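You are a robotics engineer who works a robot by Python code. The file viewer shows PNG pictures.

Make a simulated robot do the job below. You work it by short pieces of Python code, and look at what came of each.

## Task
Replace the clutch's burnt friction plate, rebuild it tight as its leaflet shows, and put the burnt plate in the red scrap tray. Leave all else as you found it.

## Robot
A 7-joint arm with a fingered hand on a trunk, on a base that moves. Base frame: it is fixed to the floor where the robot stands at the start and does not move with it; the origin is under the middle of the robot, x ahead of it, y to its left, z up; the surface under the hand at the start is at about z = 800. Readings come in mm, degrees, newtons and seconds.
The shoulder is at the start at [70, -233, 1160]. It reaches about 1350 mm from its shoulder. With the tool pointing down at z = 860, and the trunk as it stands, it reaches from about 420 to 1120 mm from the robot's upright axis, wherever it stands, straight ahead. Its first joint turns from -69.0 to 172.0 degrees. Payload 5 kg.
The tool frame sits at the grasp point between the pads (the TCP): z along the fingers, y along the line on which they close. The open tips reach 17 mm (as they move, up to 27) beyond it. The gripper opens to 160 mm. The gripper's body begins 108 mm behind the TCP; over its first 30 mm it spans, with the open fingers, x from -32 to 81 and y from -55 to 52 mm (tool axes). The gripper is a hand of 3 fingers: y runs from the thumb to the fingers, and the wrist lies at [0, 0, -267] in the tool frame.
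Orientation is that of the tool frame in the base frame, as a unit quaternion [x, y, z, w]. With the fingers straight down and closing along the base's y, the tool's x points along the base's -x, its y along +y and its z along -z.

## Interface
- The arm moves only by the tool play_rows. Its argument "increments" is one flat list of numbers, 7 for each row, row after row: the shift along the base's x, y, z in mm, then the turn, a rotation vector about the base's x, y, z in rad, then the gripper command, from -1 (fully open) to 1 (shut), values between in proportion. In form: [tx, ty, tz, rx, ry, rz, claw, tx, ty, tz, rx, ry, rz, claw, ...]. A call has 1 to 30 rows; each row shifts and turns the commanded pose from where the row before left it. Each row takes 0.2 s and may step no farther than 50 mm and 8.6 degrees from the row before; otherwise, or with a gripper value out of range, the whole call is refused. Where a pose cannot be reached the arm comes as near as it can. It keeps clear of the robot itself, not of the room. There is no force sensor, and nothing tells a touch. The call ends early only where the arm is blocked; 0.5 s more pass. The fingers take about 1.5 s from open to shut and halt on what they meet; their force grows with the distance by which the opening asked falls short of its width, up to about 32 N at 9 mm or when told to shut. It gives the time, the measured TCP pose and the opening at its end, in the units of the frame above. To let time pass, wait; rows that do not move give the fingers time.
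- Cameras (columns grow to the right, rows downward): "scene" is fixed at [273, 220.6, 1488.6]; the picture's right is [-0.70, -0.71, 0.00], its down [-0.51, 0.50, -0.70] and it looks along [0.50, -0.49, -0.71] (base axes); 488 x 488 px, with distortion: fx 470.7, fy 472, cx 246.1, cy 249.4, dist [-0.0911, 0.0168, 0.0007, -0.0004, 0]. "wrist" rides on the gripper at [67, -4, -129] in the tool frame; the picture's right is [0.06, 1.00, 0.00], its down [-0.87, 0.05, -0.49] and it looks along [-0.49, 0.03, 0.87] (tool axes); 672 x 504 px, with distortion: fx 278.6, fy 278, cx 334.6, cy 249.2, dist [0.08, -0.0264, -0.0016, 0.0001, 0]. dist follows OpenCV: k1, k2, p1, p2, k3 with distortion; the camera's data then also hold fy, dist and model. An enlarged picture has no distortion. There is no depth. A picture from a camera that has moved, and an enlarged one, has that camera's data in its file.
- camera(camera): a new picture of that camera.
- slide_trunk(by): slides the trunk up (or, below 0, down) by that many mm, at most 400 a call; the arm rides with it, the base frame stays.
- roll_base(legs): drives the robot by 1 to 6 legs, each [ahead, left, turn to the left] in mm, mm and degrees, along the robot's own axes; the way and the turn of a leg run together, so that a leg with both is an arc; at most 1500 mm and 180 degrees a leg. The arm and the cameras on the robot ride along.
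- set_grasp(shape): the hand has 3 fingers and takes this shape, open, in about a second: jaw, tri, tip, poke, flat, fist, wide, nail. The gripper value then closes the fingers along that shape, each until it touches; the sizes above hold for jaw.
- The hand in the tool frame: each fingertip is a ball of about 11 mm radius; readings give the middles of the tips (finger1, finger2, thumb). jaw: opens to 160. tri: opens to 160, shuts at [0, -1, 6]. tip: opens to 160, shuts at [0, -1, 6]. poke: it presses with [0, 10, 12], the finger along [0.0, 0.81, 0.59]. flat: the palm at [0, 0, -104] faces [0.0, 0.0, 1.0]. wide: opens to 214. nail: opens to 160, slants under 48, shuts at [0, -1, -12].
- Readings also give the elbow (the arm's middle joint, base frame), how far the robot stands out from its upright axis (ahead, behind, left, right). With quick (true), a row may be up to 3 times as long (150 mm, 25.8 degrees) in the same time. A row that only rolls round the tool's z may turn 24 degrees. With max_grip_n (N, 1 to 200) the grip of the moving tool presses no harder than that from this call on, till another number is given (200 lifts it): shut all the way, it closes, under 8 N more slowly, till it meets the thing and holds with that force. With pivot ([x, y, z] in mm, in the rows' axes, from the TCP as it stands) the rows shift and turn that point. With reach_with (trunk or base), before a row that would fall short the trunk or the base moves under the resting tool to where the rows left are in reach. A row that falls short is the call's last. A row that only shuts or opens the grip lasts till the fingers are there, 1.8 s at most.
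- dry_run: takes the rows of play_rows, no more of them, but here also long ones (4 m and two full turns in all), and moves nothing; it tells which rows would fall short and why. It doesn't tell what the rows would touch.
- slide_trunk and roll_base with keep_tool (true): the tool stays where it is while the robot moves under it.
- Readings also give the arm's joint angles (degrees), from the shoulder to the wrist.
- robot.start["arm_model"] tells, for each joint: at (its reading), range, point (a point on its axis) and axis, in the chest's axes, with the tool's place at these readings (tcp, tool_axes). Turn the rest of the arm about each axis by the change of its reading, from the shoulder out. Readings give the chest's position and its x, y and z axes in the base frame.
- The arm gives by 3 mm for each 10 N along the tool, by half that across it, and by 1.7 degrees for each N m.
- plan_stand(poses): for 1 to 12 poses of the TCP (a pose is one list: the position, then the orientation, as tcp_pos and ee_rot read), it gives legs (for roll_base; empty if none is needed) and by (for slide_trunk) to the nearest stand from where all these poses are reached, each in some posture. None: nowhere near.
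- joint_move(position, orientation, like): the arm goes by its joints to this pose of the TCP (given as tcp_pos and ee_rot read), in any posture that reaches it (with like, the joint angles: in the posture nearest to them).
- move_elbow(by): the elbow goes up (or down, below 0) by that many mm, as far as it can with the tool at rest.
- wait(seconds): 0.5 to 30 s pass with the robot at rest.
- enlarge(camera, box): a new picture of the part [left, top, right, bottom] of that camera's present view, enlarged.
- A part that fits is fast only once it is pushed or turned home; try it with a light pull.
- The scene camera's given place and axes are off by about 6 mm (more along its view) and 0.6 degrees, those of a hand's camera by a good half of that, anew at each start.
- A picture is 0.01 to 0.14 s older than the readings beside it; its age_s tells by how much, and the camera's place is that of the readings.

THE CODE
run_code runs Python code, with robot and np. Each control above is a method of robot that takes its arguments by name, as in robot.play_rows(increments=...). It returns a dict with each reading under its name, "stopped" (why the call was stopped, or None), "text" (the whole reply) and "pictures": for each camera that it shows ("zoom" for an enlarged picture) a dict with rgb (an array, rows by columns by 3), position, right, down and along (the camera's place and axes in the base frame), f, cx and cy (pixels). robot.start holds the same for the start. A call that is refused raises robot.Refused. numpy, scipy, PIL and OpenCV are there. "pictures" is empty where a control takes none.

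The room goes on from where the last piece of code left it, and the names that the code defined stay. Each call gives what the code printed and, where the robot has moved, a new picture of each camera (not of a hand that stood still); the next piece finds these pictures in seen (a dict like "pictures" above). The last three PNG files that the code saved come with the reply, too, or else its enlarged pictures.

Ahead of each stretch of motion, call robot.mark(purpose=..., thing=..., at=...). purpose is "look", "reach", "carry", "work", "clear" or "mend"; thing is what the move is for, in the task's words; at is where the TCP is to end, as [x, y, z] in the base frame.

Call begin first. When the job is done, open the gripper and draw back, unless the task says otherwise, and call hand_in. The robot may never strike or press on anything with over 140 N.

Request:
begin()

```text
The code runs in /workdir/runs/start0.
time_s: 0.0
tcp_pos: [690.4, -310.6, 1084.6]
ee_rot: [0.001, 1.0, 0.001, -0.001]
width: 160.0
shape: jaw
fingertips: [[15.4, 90.1, 6.4], [-15.4, 89.6, 6.3], [0.1, -92.3, 5.0]]
joint angles: [-26.9, 146.8, 31.3, 112.1, -58.4, 39.7, 63.3]
elbow: [315.7, -522.8, 1577.1]
trunk travel left (down, up): [-550.0, 390.0]
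robot x, y, heading: [-1.7, -0.2, -0.0]
stands out: [755.0, 280.0, 280.0, 629.0]
chest position: [4.7, -4.7, 1159.6]
chest axes: [[1.0, 0.0, -0.0036], [0.0, 1.0, 0.004], [0.0036, -0.004, 1.0]]
at 0 s; pictures: scene, wrist
```

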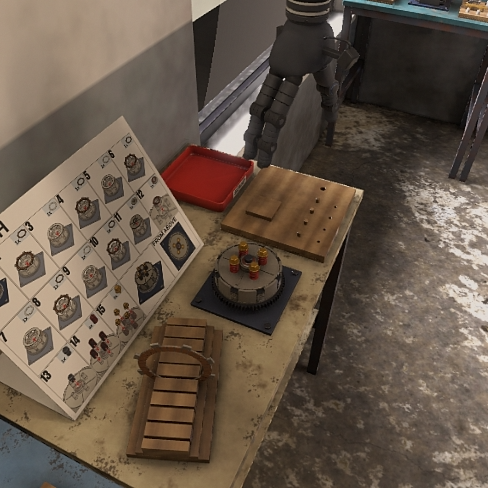

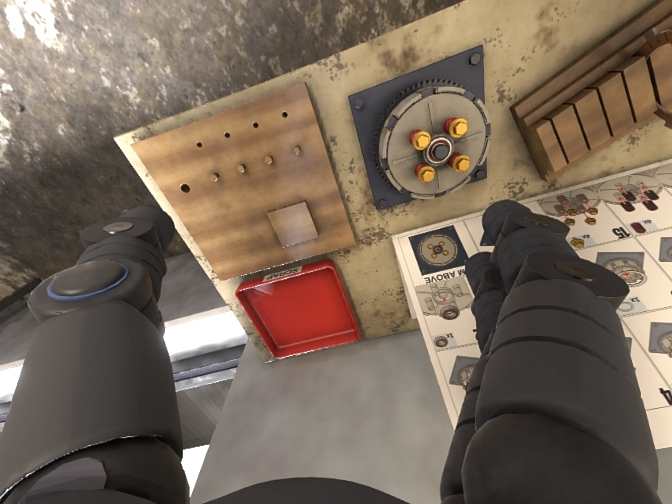

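```python
from PIL import Image
import json
print({k:(v if k!='pictures' else list(v)) for k,v in robot.start.items() if k!='text'})
for c,p in robot.start['pictures'].items():
    print(c,{k:v for k,v in p.items() if k!='rgb'})
def zoom(cam,box,name):
    r=robot.enlarge(camera=cam,box=box)
    p=r['pictures']['zoom']
    Image.fromarray(p['rgb']).save(name)
    print(name,p['rgb'].shape)
    return p
z1=zoom('scene',[0,110,210,320],'a.png')
z2=zoom('scene',[0,230,210,440],'b.png')
z3=zoom('scene',[190,225,310,345],'c.png')
```

```text
{'stopped': None, 'time_s': 0.0, 'tcp_pos': [690.4, -310.6, 1084.6], 'ee_rot': [0.001, 1.0, 0.001, -0.001], 'width': 160.0, 'shape': 'jaw', 'fingertips': [[15.4, 90.1, 6.4], [-15.4, 89.6, 6.3], [0.1, -92.3, 5.0]], 'joint angles': [-26.9, 146.8, 31.3, 112.1, -58.4, 39.7, 63.3], 'elbow': [315.7, -522.8, 1577.1], 'trunk travel left (down, up)': [-550.0, 390.0], 'robot x, y, heading': [-1.7, -0.2, -0.0], 'stands out': [755.0, 280.0, 280.0, 629.0], 'chest position': [4.7, -4.7, 1159.6], 'chest axes': [[1.0, 0.0, -0.0036], [0.0, 1.0, 0.004], [0.0036, -0.004, 1.0]], 'pictures': ['scene', 'wrist'], 'arm_model': {'at': [-26.86, 146.79, 31.28, 112.09, -58.39, 39.71, 63.28], 'range': [[-66.0, 170.0], [-23.0, 147.0], [-147.0, 147.0], [2.0, 144.0], [-84.0, 84.0], [-115.0, 115.0], [-172.0, 172.0]], 'point': [[65.9, -140.6, 1.3], [65.9, -228.5, 1.7], [129.1, -320.3, 128.1], [310.2, -518.1, 417.9], [626.5, -273.6, 271.1], [680.7, -301.2, 199.2], [681.0, -301.6, 144.2]], 'axis': [[0.0, -1.0, 0.004], [-0.8937, 0.0018, 0.4486], [0.3754, -0.5447, 0.7499], [-0.254, 0.7177, 0.6484], [0.683, -0.3416, 0.6456], [0.4502, 0.8929, -0.0038], [0.0062, -0.0074, -1.0]], 'slides': [False, False, False, False, False, False, False], 'tcp': [682.4, -303.2, -67.5], 'tool_axes':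 [[-1.0, 0.0005, -0.0062], [0.0006, 1.0, -0.0074], [0.0062, -0.0074, -1.0]]}}
scene {'position': array([ 273. ,  220.6, 1488.6]), 'right': array([-0.7   , -0.7142,  0.    ]), 'down': array([-0.5085,  0.4984, -0.7022]), 'along': array([ 0.5015, -0.4915, -0.712 ]), 'f': 470.7, 'cx': 246.1, 'cy': 249.4, 'fy': 472.0, 'dist': array([-0.0911,  0.0168,  0.0007, -0.0004,  0.    ]), 'model': 'radial', 'age_s': 0.102}
wrist {'position': array([ 624.9, -315.8, 1213.9]), 'right': array([-6.190e-02,  9.981e-01, -3.000e-04]), 'down': array([0.8692, 0.0541, 0.4915]), 'along': array([ 0.4906,  0.0303, -0.8709]), 'f': 278.6, 'cx': 334.6, 'cy': 249.2, 'fy': 278.0, 'dist': array([ 0.08  , -0.0264, -0.0016,  0.0001,  0.    ]), 'model': 'radial', 'age_s': 0.097}
a.png (488, 488, 3)
b.png (488, 488, 3)
c.png (488, 488, 3)
at 0 s; pictures: a.png, b.png, c.png
```

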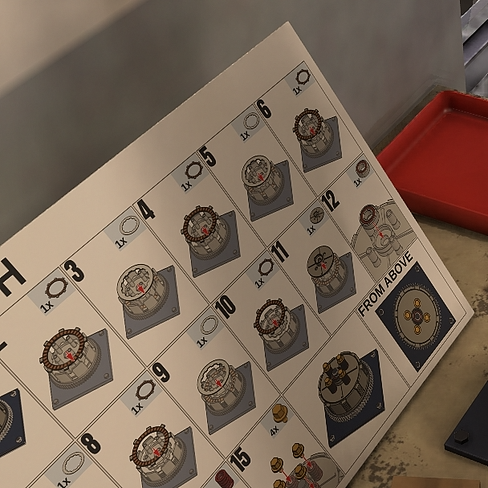

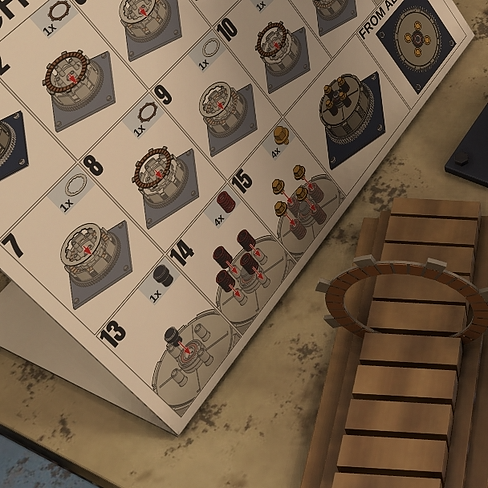

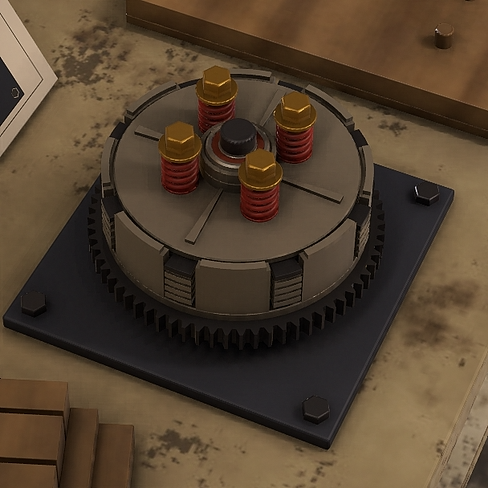

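```python
def up(p,name,s=2):
    im=Image.fromarray(p['rgb']); im=im.resize((im.width*s,im.height*s),Image.LANCZOS); im.save(name)
def zoom(cam,box,name,s=2):
    r=robot.enlarge(camera=cam,box=box)
    p=r['pictures']['zoom']
    up(p,name,s)
    return p
z1=zoom('scene',[0,200,100,300],'a.png')
z2=zoom('scene',[70,135,170,235],'b.png')
z3=zoom('scene',[110,190,210,290],'c.png')
```

```text
at 0 s; pictures: a.png, b.png, c.png
```

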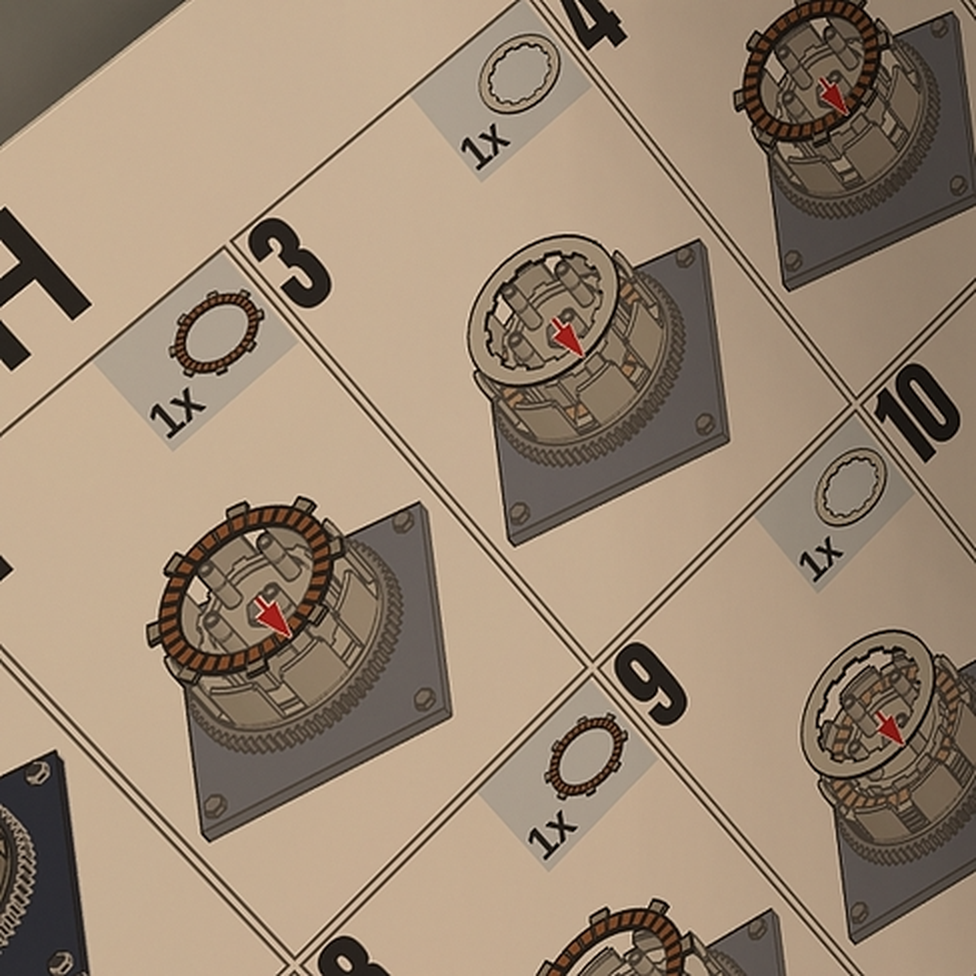

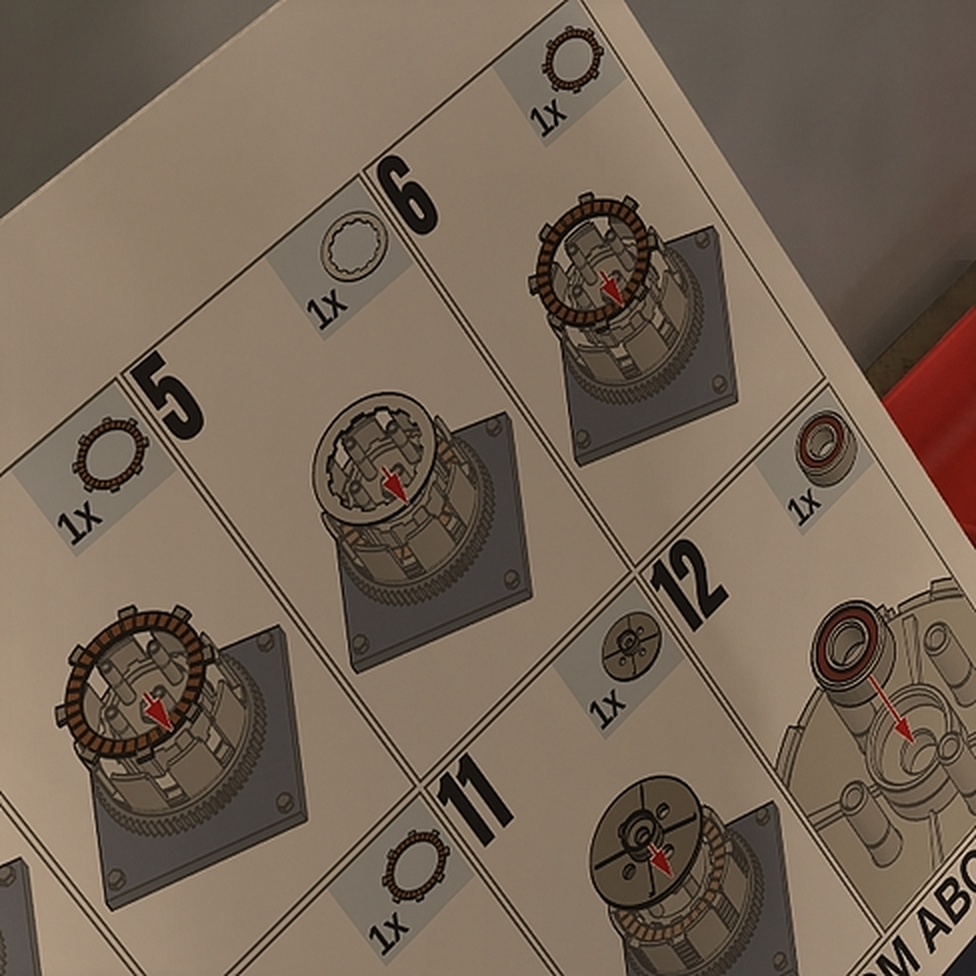

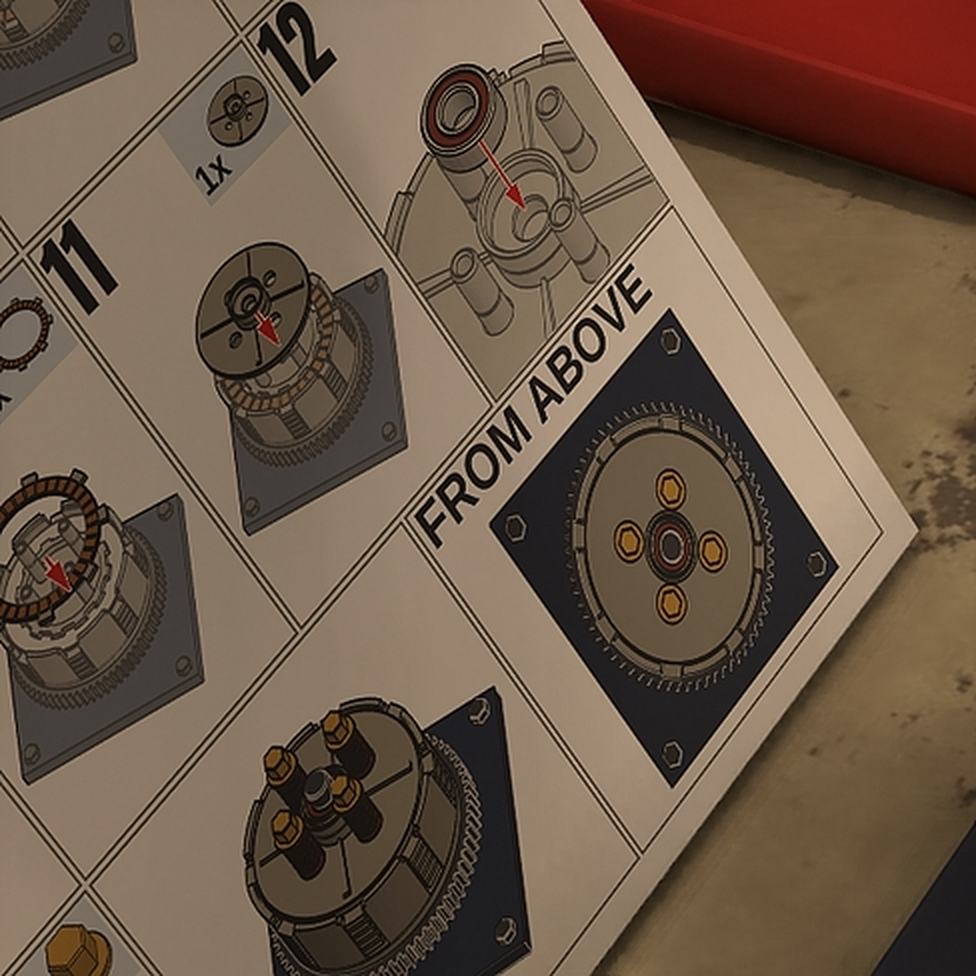

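```python
z1=zoom('scene',[0,270,100,370],'a.png')
z2=zoom('scene',[35,320,135,420],'b.png')
z3=zoom('scene',[80,250,180,350],'c.png')
```

```text
at 0 s; pictures: a.png, b.png, c.png
```

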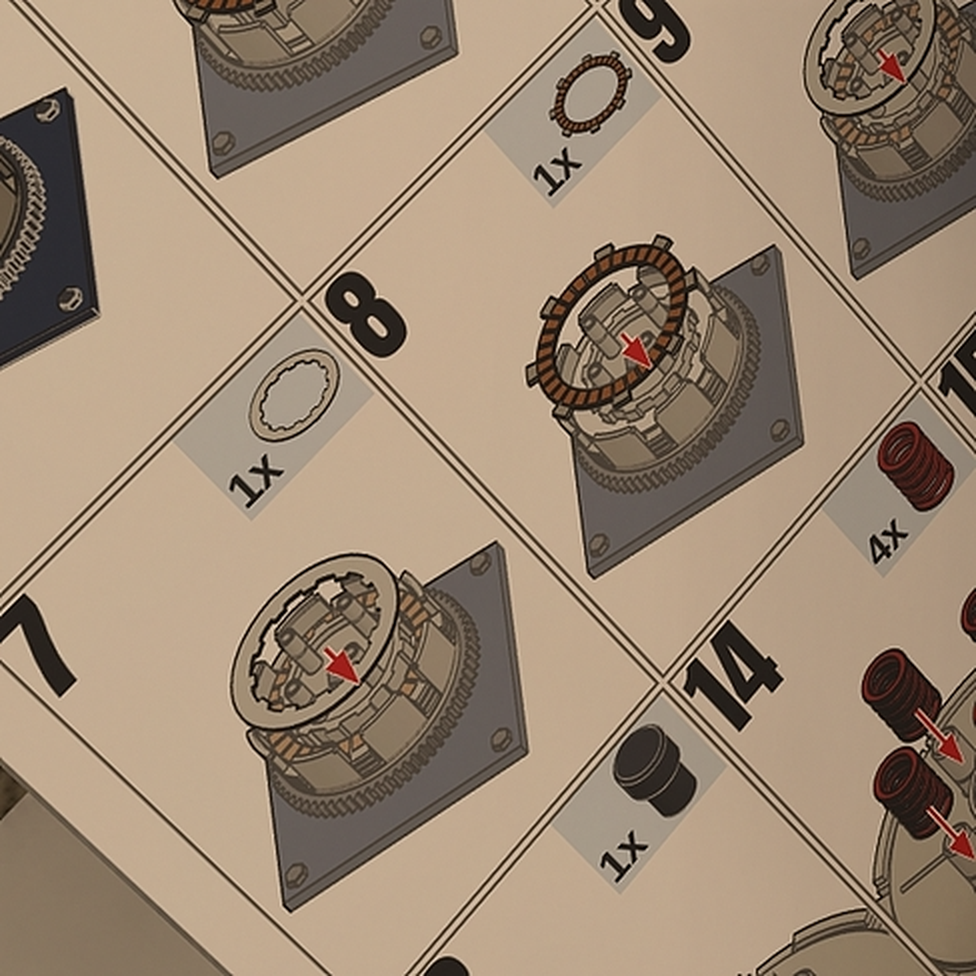

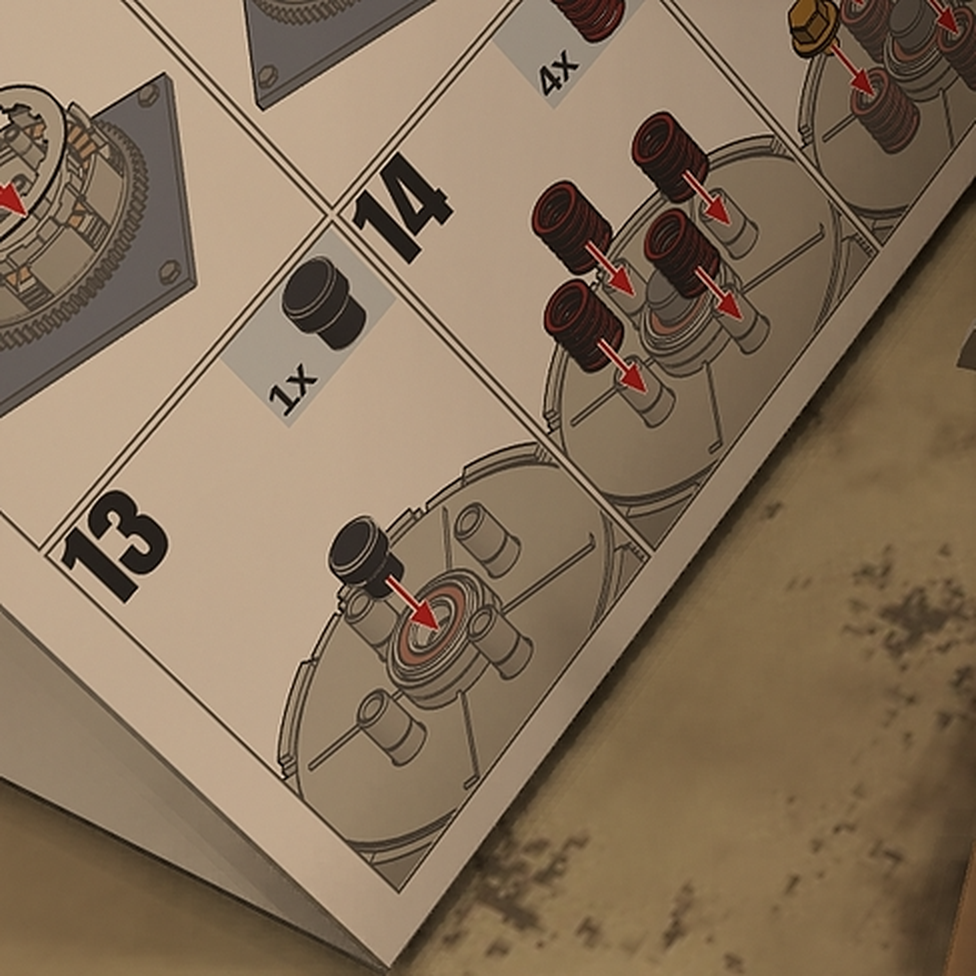

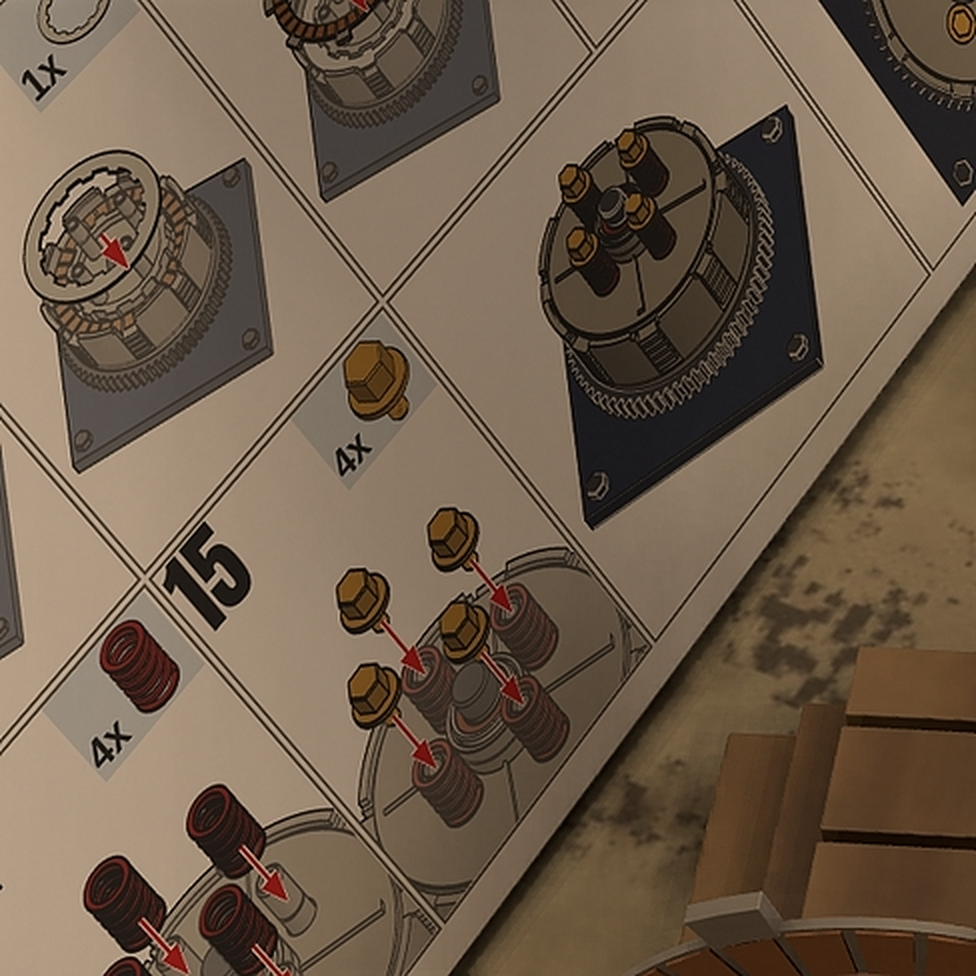

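```python
zc=zoom('scene',[208,232,290,314],'a.png')
zr=zoom('scene',[110,310,240,470],'b.png')
zb=zoom('scene',[215,150,365,270],'c.png')
```

```text
at 0 s; pictures: a.png, b.png, c.png
```

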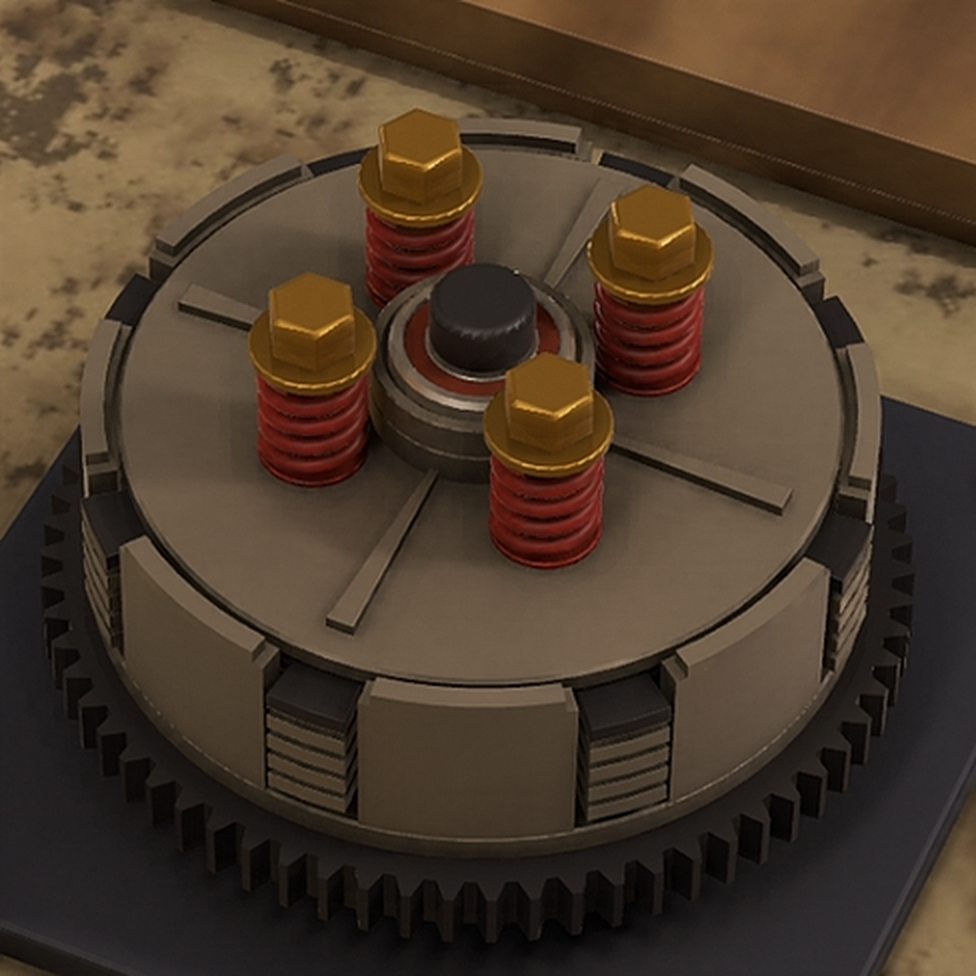

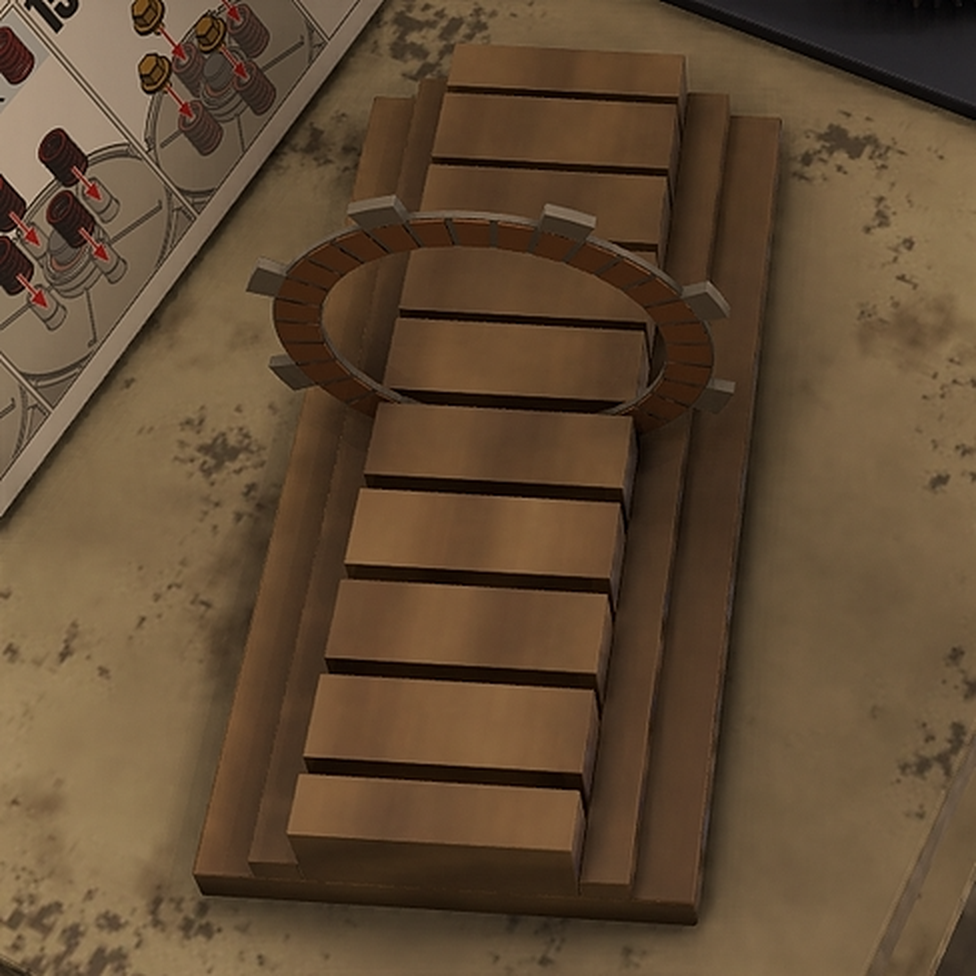

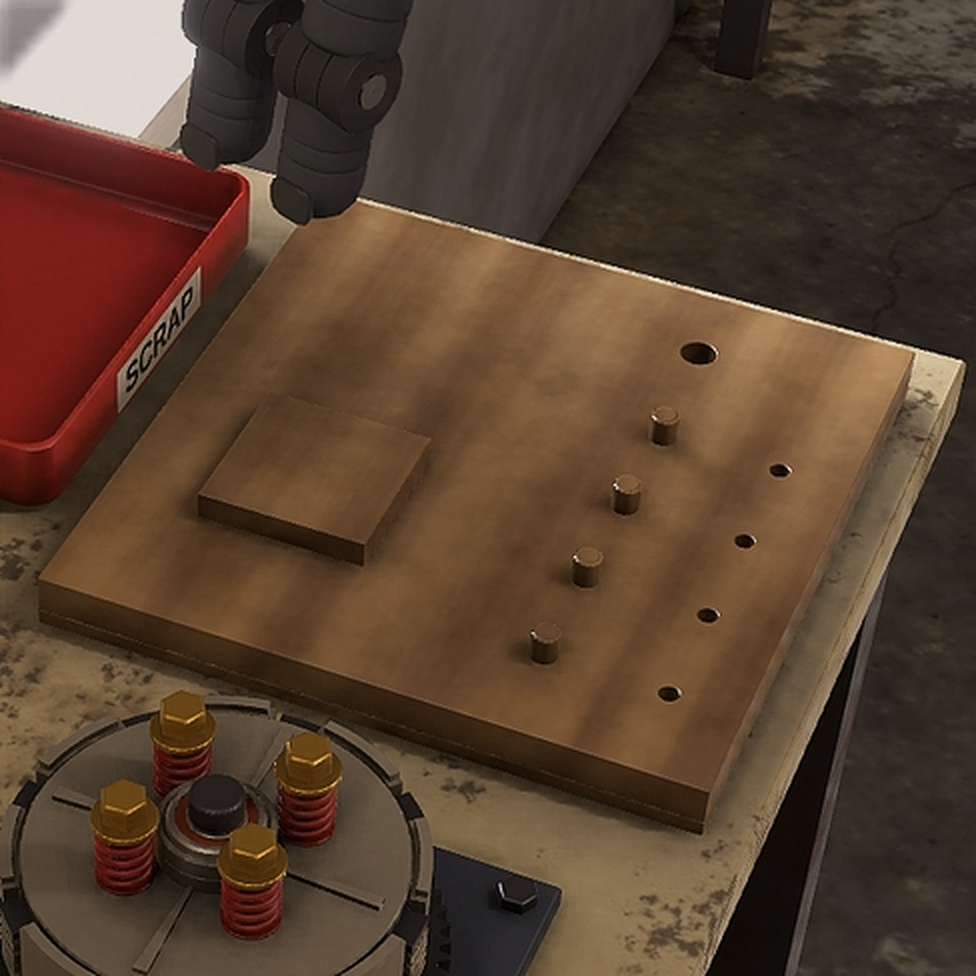

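```python
wc=zoom('wrist',[360,70,510,220],'a.png')
wb=zoom('wrist',[120,70,370,290],'b.png')
wr=zoom('wrist',[500,0,672,190],'c.png')
print({k:v for k,v in wc.items() if k!='rgb'})
```

```text
{'position': array([ 624.9, -315.8, 1213.9]), 'right': array([-6.190e-02,  9.981e-01, -3.000e-04]), 'down': array([0.8692, 0.0541, 0.4915]), 'along': array([ 0.4906,  0.0303, -0.8709]), 'f': 965.2, 'cx': -2.6, 'cy': 603.6, 'age_s': 0.097}
at 0 s; pictures: a.png, b.png, c.png
```

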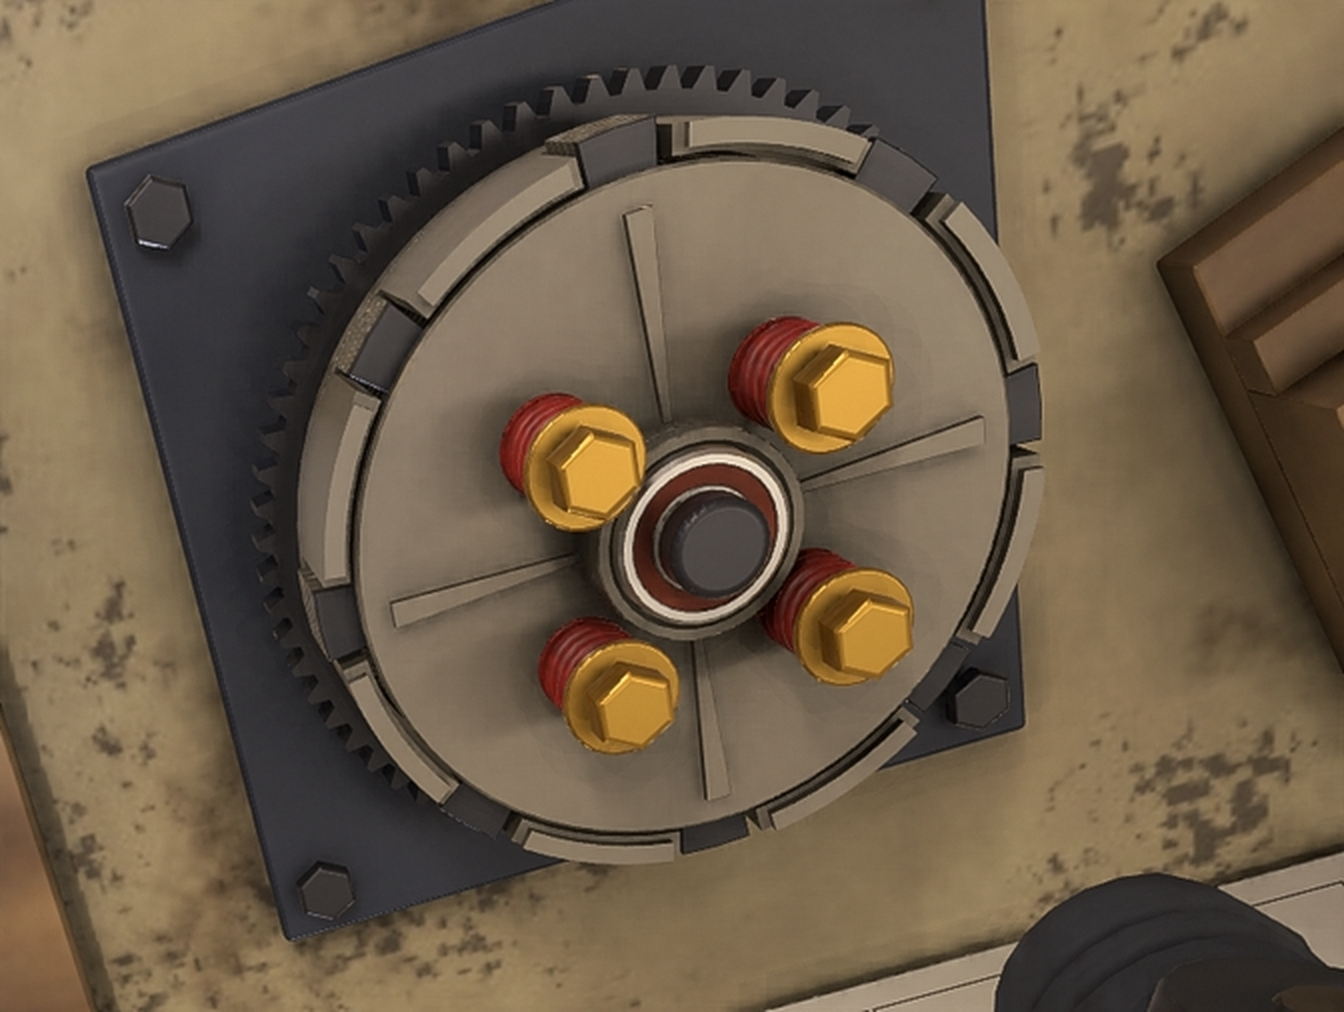

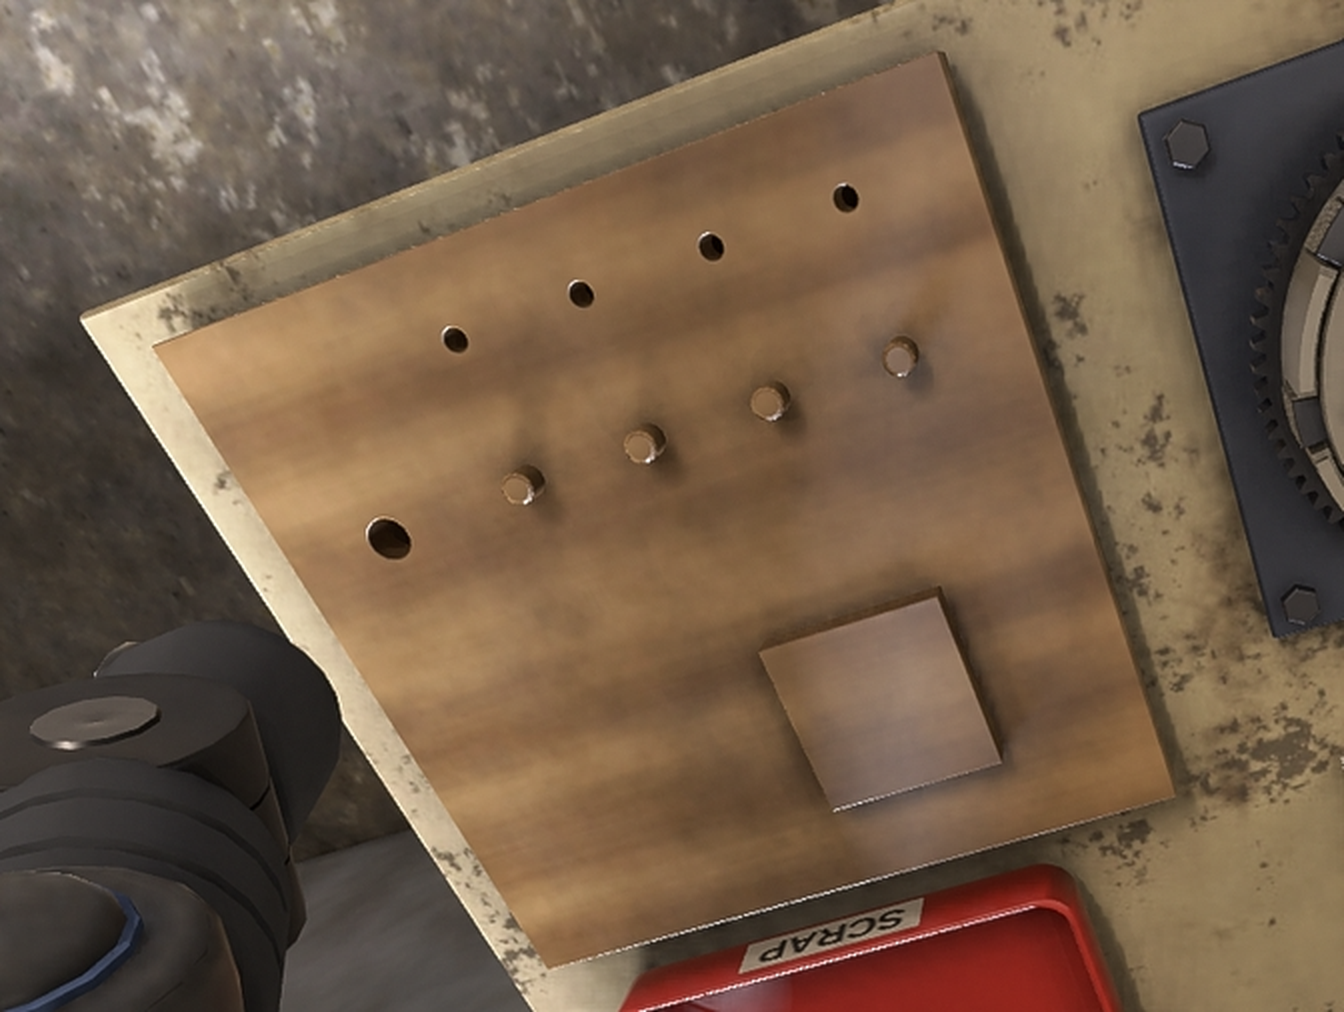

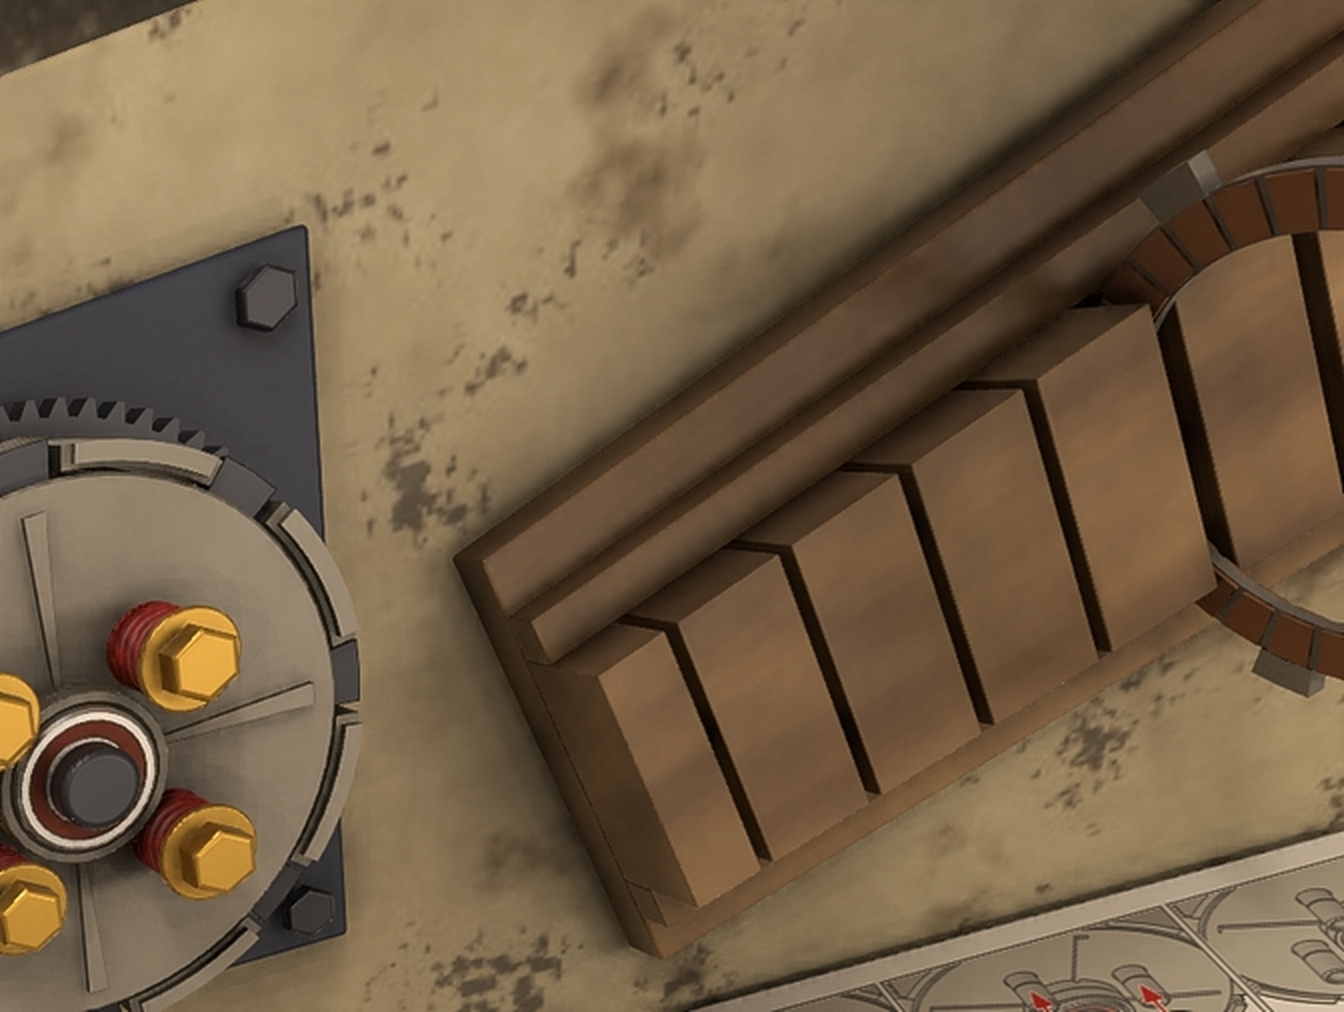

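```python
import cv2
from scipy.spatial.transform import Rotation as Rot
np.set_printoptions(precision=2,suppress=True,linewidth=160)
def ray(p,u,v,s=2):
    u=(u+0.5)/s-0.5; v=(v+0.5)/s-0.5
    if 'dist' in p:
        K=np.array([[p['f'],0,p['cx']],[0,p['fy'],p['cy']],[0,0,1]])
        x,y=cv2.undistortPoints(np.array([[[u,v]]],float),K,np.array(p['dist']))[0,0]
    else:
        x=(u-p['cx'])/p['f']; y=(v-p['cy'])/p.get('fy',p['f'])
    d=np.array(p['right'])*x+np.array(p['down'])*y+np.array(p['along'])
    return np.array(p['position'],float),d/np.linalg.norm(d)
def tri(*rays):
    A=np.zeros((3,3));b=np.zeros(3)
    for o,d in rays:
        M=np.eye(3)-np.outer(d,d);A+=M;b+=M@o
    X=np.linalg.solve(A,b)
    return X,[round(float(np.linalg.norm(np.cross(X-o,d))),2) for o,d in rays]
def onz(r,z):
    o,d=r;return o+d*(z-o[2])/d[2]
def proj(p,X,s=2):
    X=np.atleast_2d(np.array(X,float))-np.array(p['position'])
    c=X@np.array([p['right'],p['down'],p['along']]).T
    if 'dist' in p:
        K=np.array([[p['f'],0,p['cx']],[0,p['fy'],p['cy']],[0,0,1]])
        uv=cv2.projectPoints(c,np.zeros(3),np.zeros(3),K,np.array(p['dist']))[0][:,0]
    else:
        uv=np.c_[c[:,0]/c[:,2]*p['f']+p['cx'],c[:,1]/c[:,2]*p.get('fy',p['f'])+p['cy']]
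    return (uv+0.5)*s-0.5
pairs={'A':((zc,419,137),(wc,634,706)),'B':((zc,651,212),(wc,600,472)),'C':((zc,311,300),(wc,872,636)),'D':((zc,548,381),(wc,848,392)),'push':((zc,483,298),(wc,722,547)),
'h1':((zb,670,693),(wb,846,197)),'h2':((zb,708,615),(wb,711,246)),'h3':((zb,744,541),(wb,581,293)),'h4':((zb,780,470),(wb,455,339)),'hbig':((zb,699,353),(wb,389,538)),
'p1':((zb,546,634),(wb,899,358)),'p2':((zb,588,558),(wb,767,404)),'p3':((zb,627,486),(wb,641,447)),'p4':((zb,665,417),(wb,518,489)),
'blk1':((zb,364,545),(wb,938,598)),'blk2':((zb,199,494),(wb,1001,763)),'blk3':((zb,431,438),(wb,760,654)),
'brd1':((zb,709,796),(wb,938,53)),'brd2':((zb,914,352),(wb,153,346)),'brd3':((zb,38,580),(wb,1172,797)),
'rib1':((zc,340,624),(wc,984,429)),'rib2':((zc,786,497),(wc,638,209)),
'basebolt':((zb,516,891),(wb,1187,143)),
'rack1':((zr,685,56),(wr,600,675)),'rack2':((zr,456,44),(wr,697,906)),'rack3':((zr,780,118),(wr,484,562)),
}
for k,(a,b) in pairs.items():
    X,e=tri(ray(*a),ray(*b));print(k,X,e)
print(robot.start['text'] if 'text' in robot.start else '')
```

```text
A [ 707.31 -201.29  888.19] [2.95, 2.95]
B [ 670.79 -215.07  888.77] [3.25, 3.25]
C [ 692.99 -165.02  889.51] [2.88, 2.88]
D [ 656.72 -179.06  889.31] [3.34, 3.34]
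push [ 681.94 -189.9   880.23] [2.78, 2.78]
h1 [ 661.13 -376.27  806.88] [4.34, 4.34]
h2 [ 676.53 -415.24  805.56] [4.55, 4.55]
h3 [ 691.87 -454.17  804.44] [4.78, 4.78]
h4 [ 707.1  -493.41  803.64] [4.68, 4.68]
hbig [ 770.9  -527.38  800.11] [4.15, 4.15]
p1 [ 702.04 -361.12  814.77] [3.92, 3.92]
p2 [ 717.9  -400.71  812.84] [3.82, 3.82]
p3 [ 733.46 -439.82  811.45] [3.94, 3.94]
p4 [ 749.14 -479.52  810.03] [3.97, 3.97]
blk1 [ 774.31 -350.    813.95] [2.68, 2.68]
blk2 [ 831.79 -328.28  814.04] [2.07, 2.07]
blk3 [ 797.64 -408.38  812.53] [2.54, 2.54]
brd1 [ 624.46 -350.89  805.34] [4.33, 4.33]
brd2 [ 714.66 -582.68  803.41] [5.27, 5.27]
brd3 [ 846.84 -267.39  803.58] [1.94, 1.94]
rib1 [ 663.27 -142.1   859.79] [2.84, 2.84]
rib2 [ 634.37 -208.36  859.1 ] [3.58, 3.58]
basebolt [ 642.29 -281.43  800.25] [4.6, 4.6]
rack1 [658.33 -66.35 834.76] [2.88, 2.88]
rack2 [707.88 -21.65 834.58] [2.82, 2.82]
rack3 [638.54 -84.56 805.96] [3.33, 3.33]
time_s: 0.0
tcp_pos: [690.4, -310.6, 1084.6]
ee_rot: [0.001, 1.0, 0.001, -0.001]
width: 160.0
shape: jaw
fingertips: [[15.4, 90.1, 6.4], [-15.4, 89.6, 6.3], [0.1, -92.3, 5.0]]
joint angles: [-26.9, 146.8, 31.3, 112.1, -58.4, 39.7, 63.3]
elbow: [315.7, -522.8, 1577.1]
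trunk travel left (down, up): [-550.0, 390.0]
robot x, y, heading: [-1.7, -0.2, -0.0]
stands out: [755.0, 280.0, 280.0, 629.0]
chest position: [4.7, -4.7, 1159.6]
chest axes: [[1.0, 0.0, -0.0036], [0.0, 1.0, 0.004], [0.0036, -0.004, 1.0]]
at 0 s; pictures: none, as the robot has not moved
```

```python
f1=zoom('scene',[230,90,312,172],'a.png')
f2=zoom('scene',[260,0,400,170],'b.png')
f3=zoom('scene',[150,130,270,250],'c.png')
import inspect
print([m for m in dir(robot) if not m.startswith('_')])
```

```text
['Refused', 'start']
at 0 s; pictures: a.png, b.png, c.png
```

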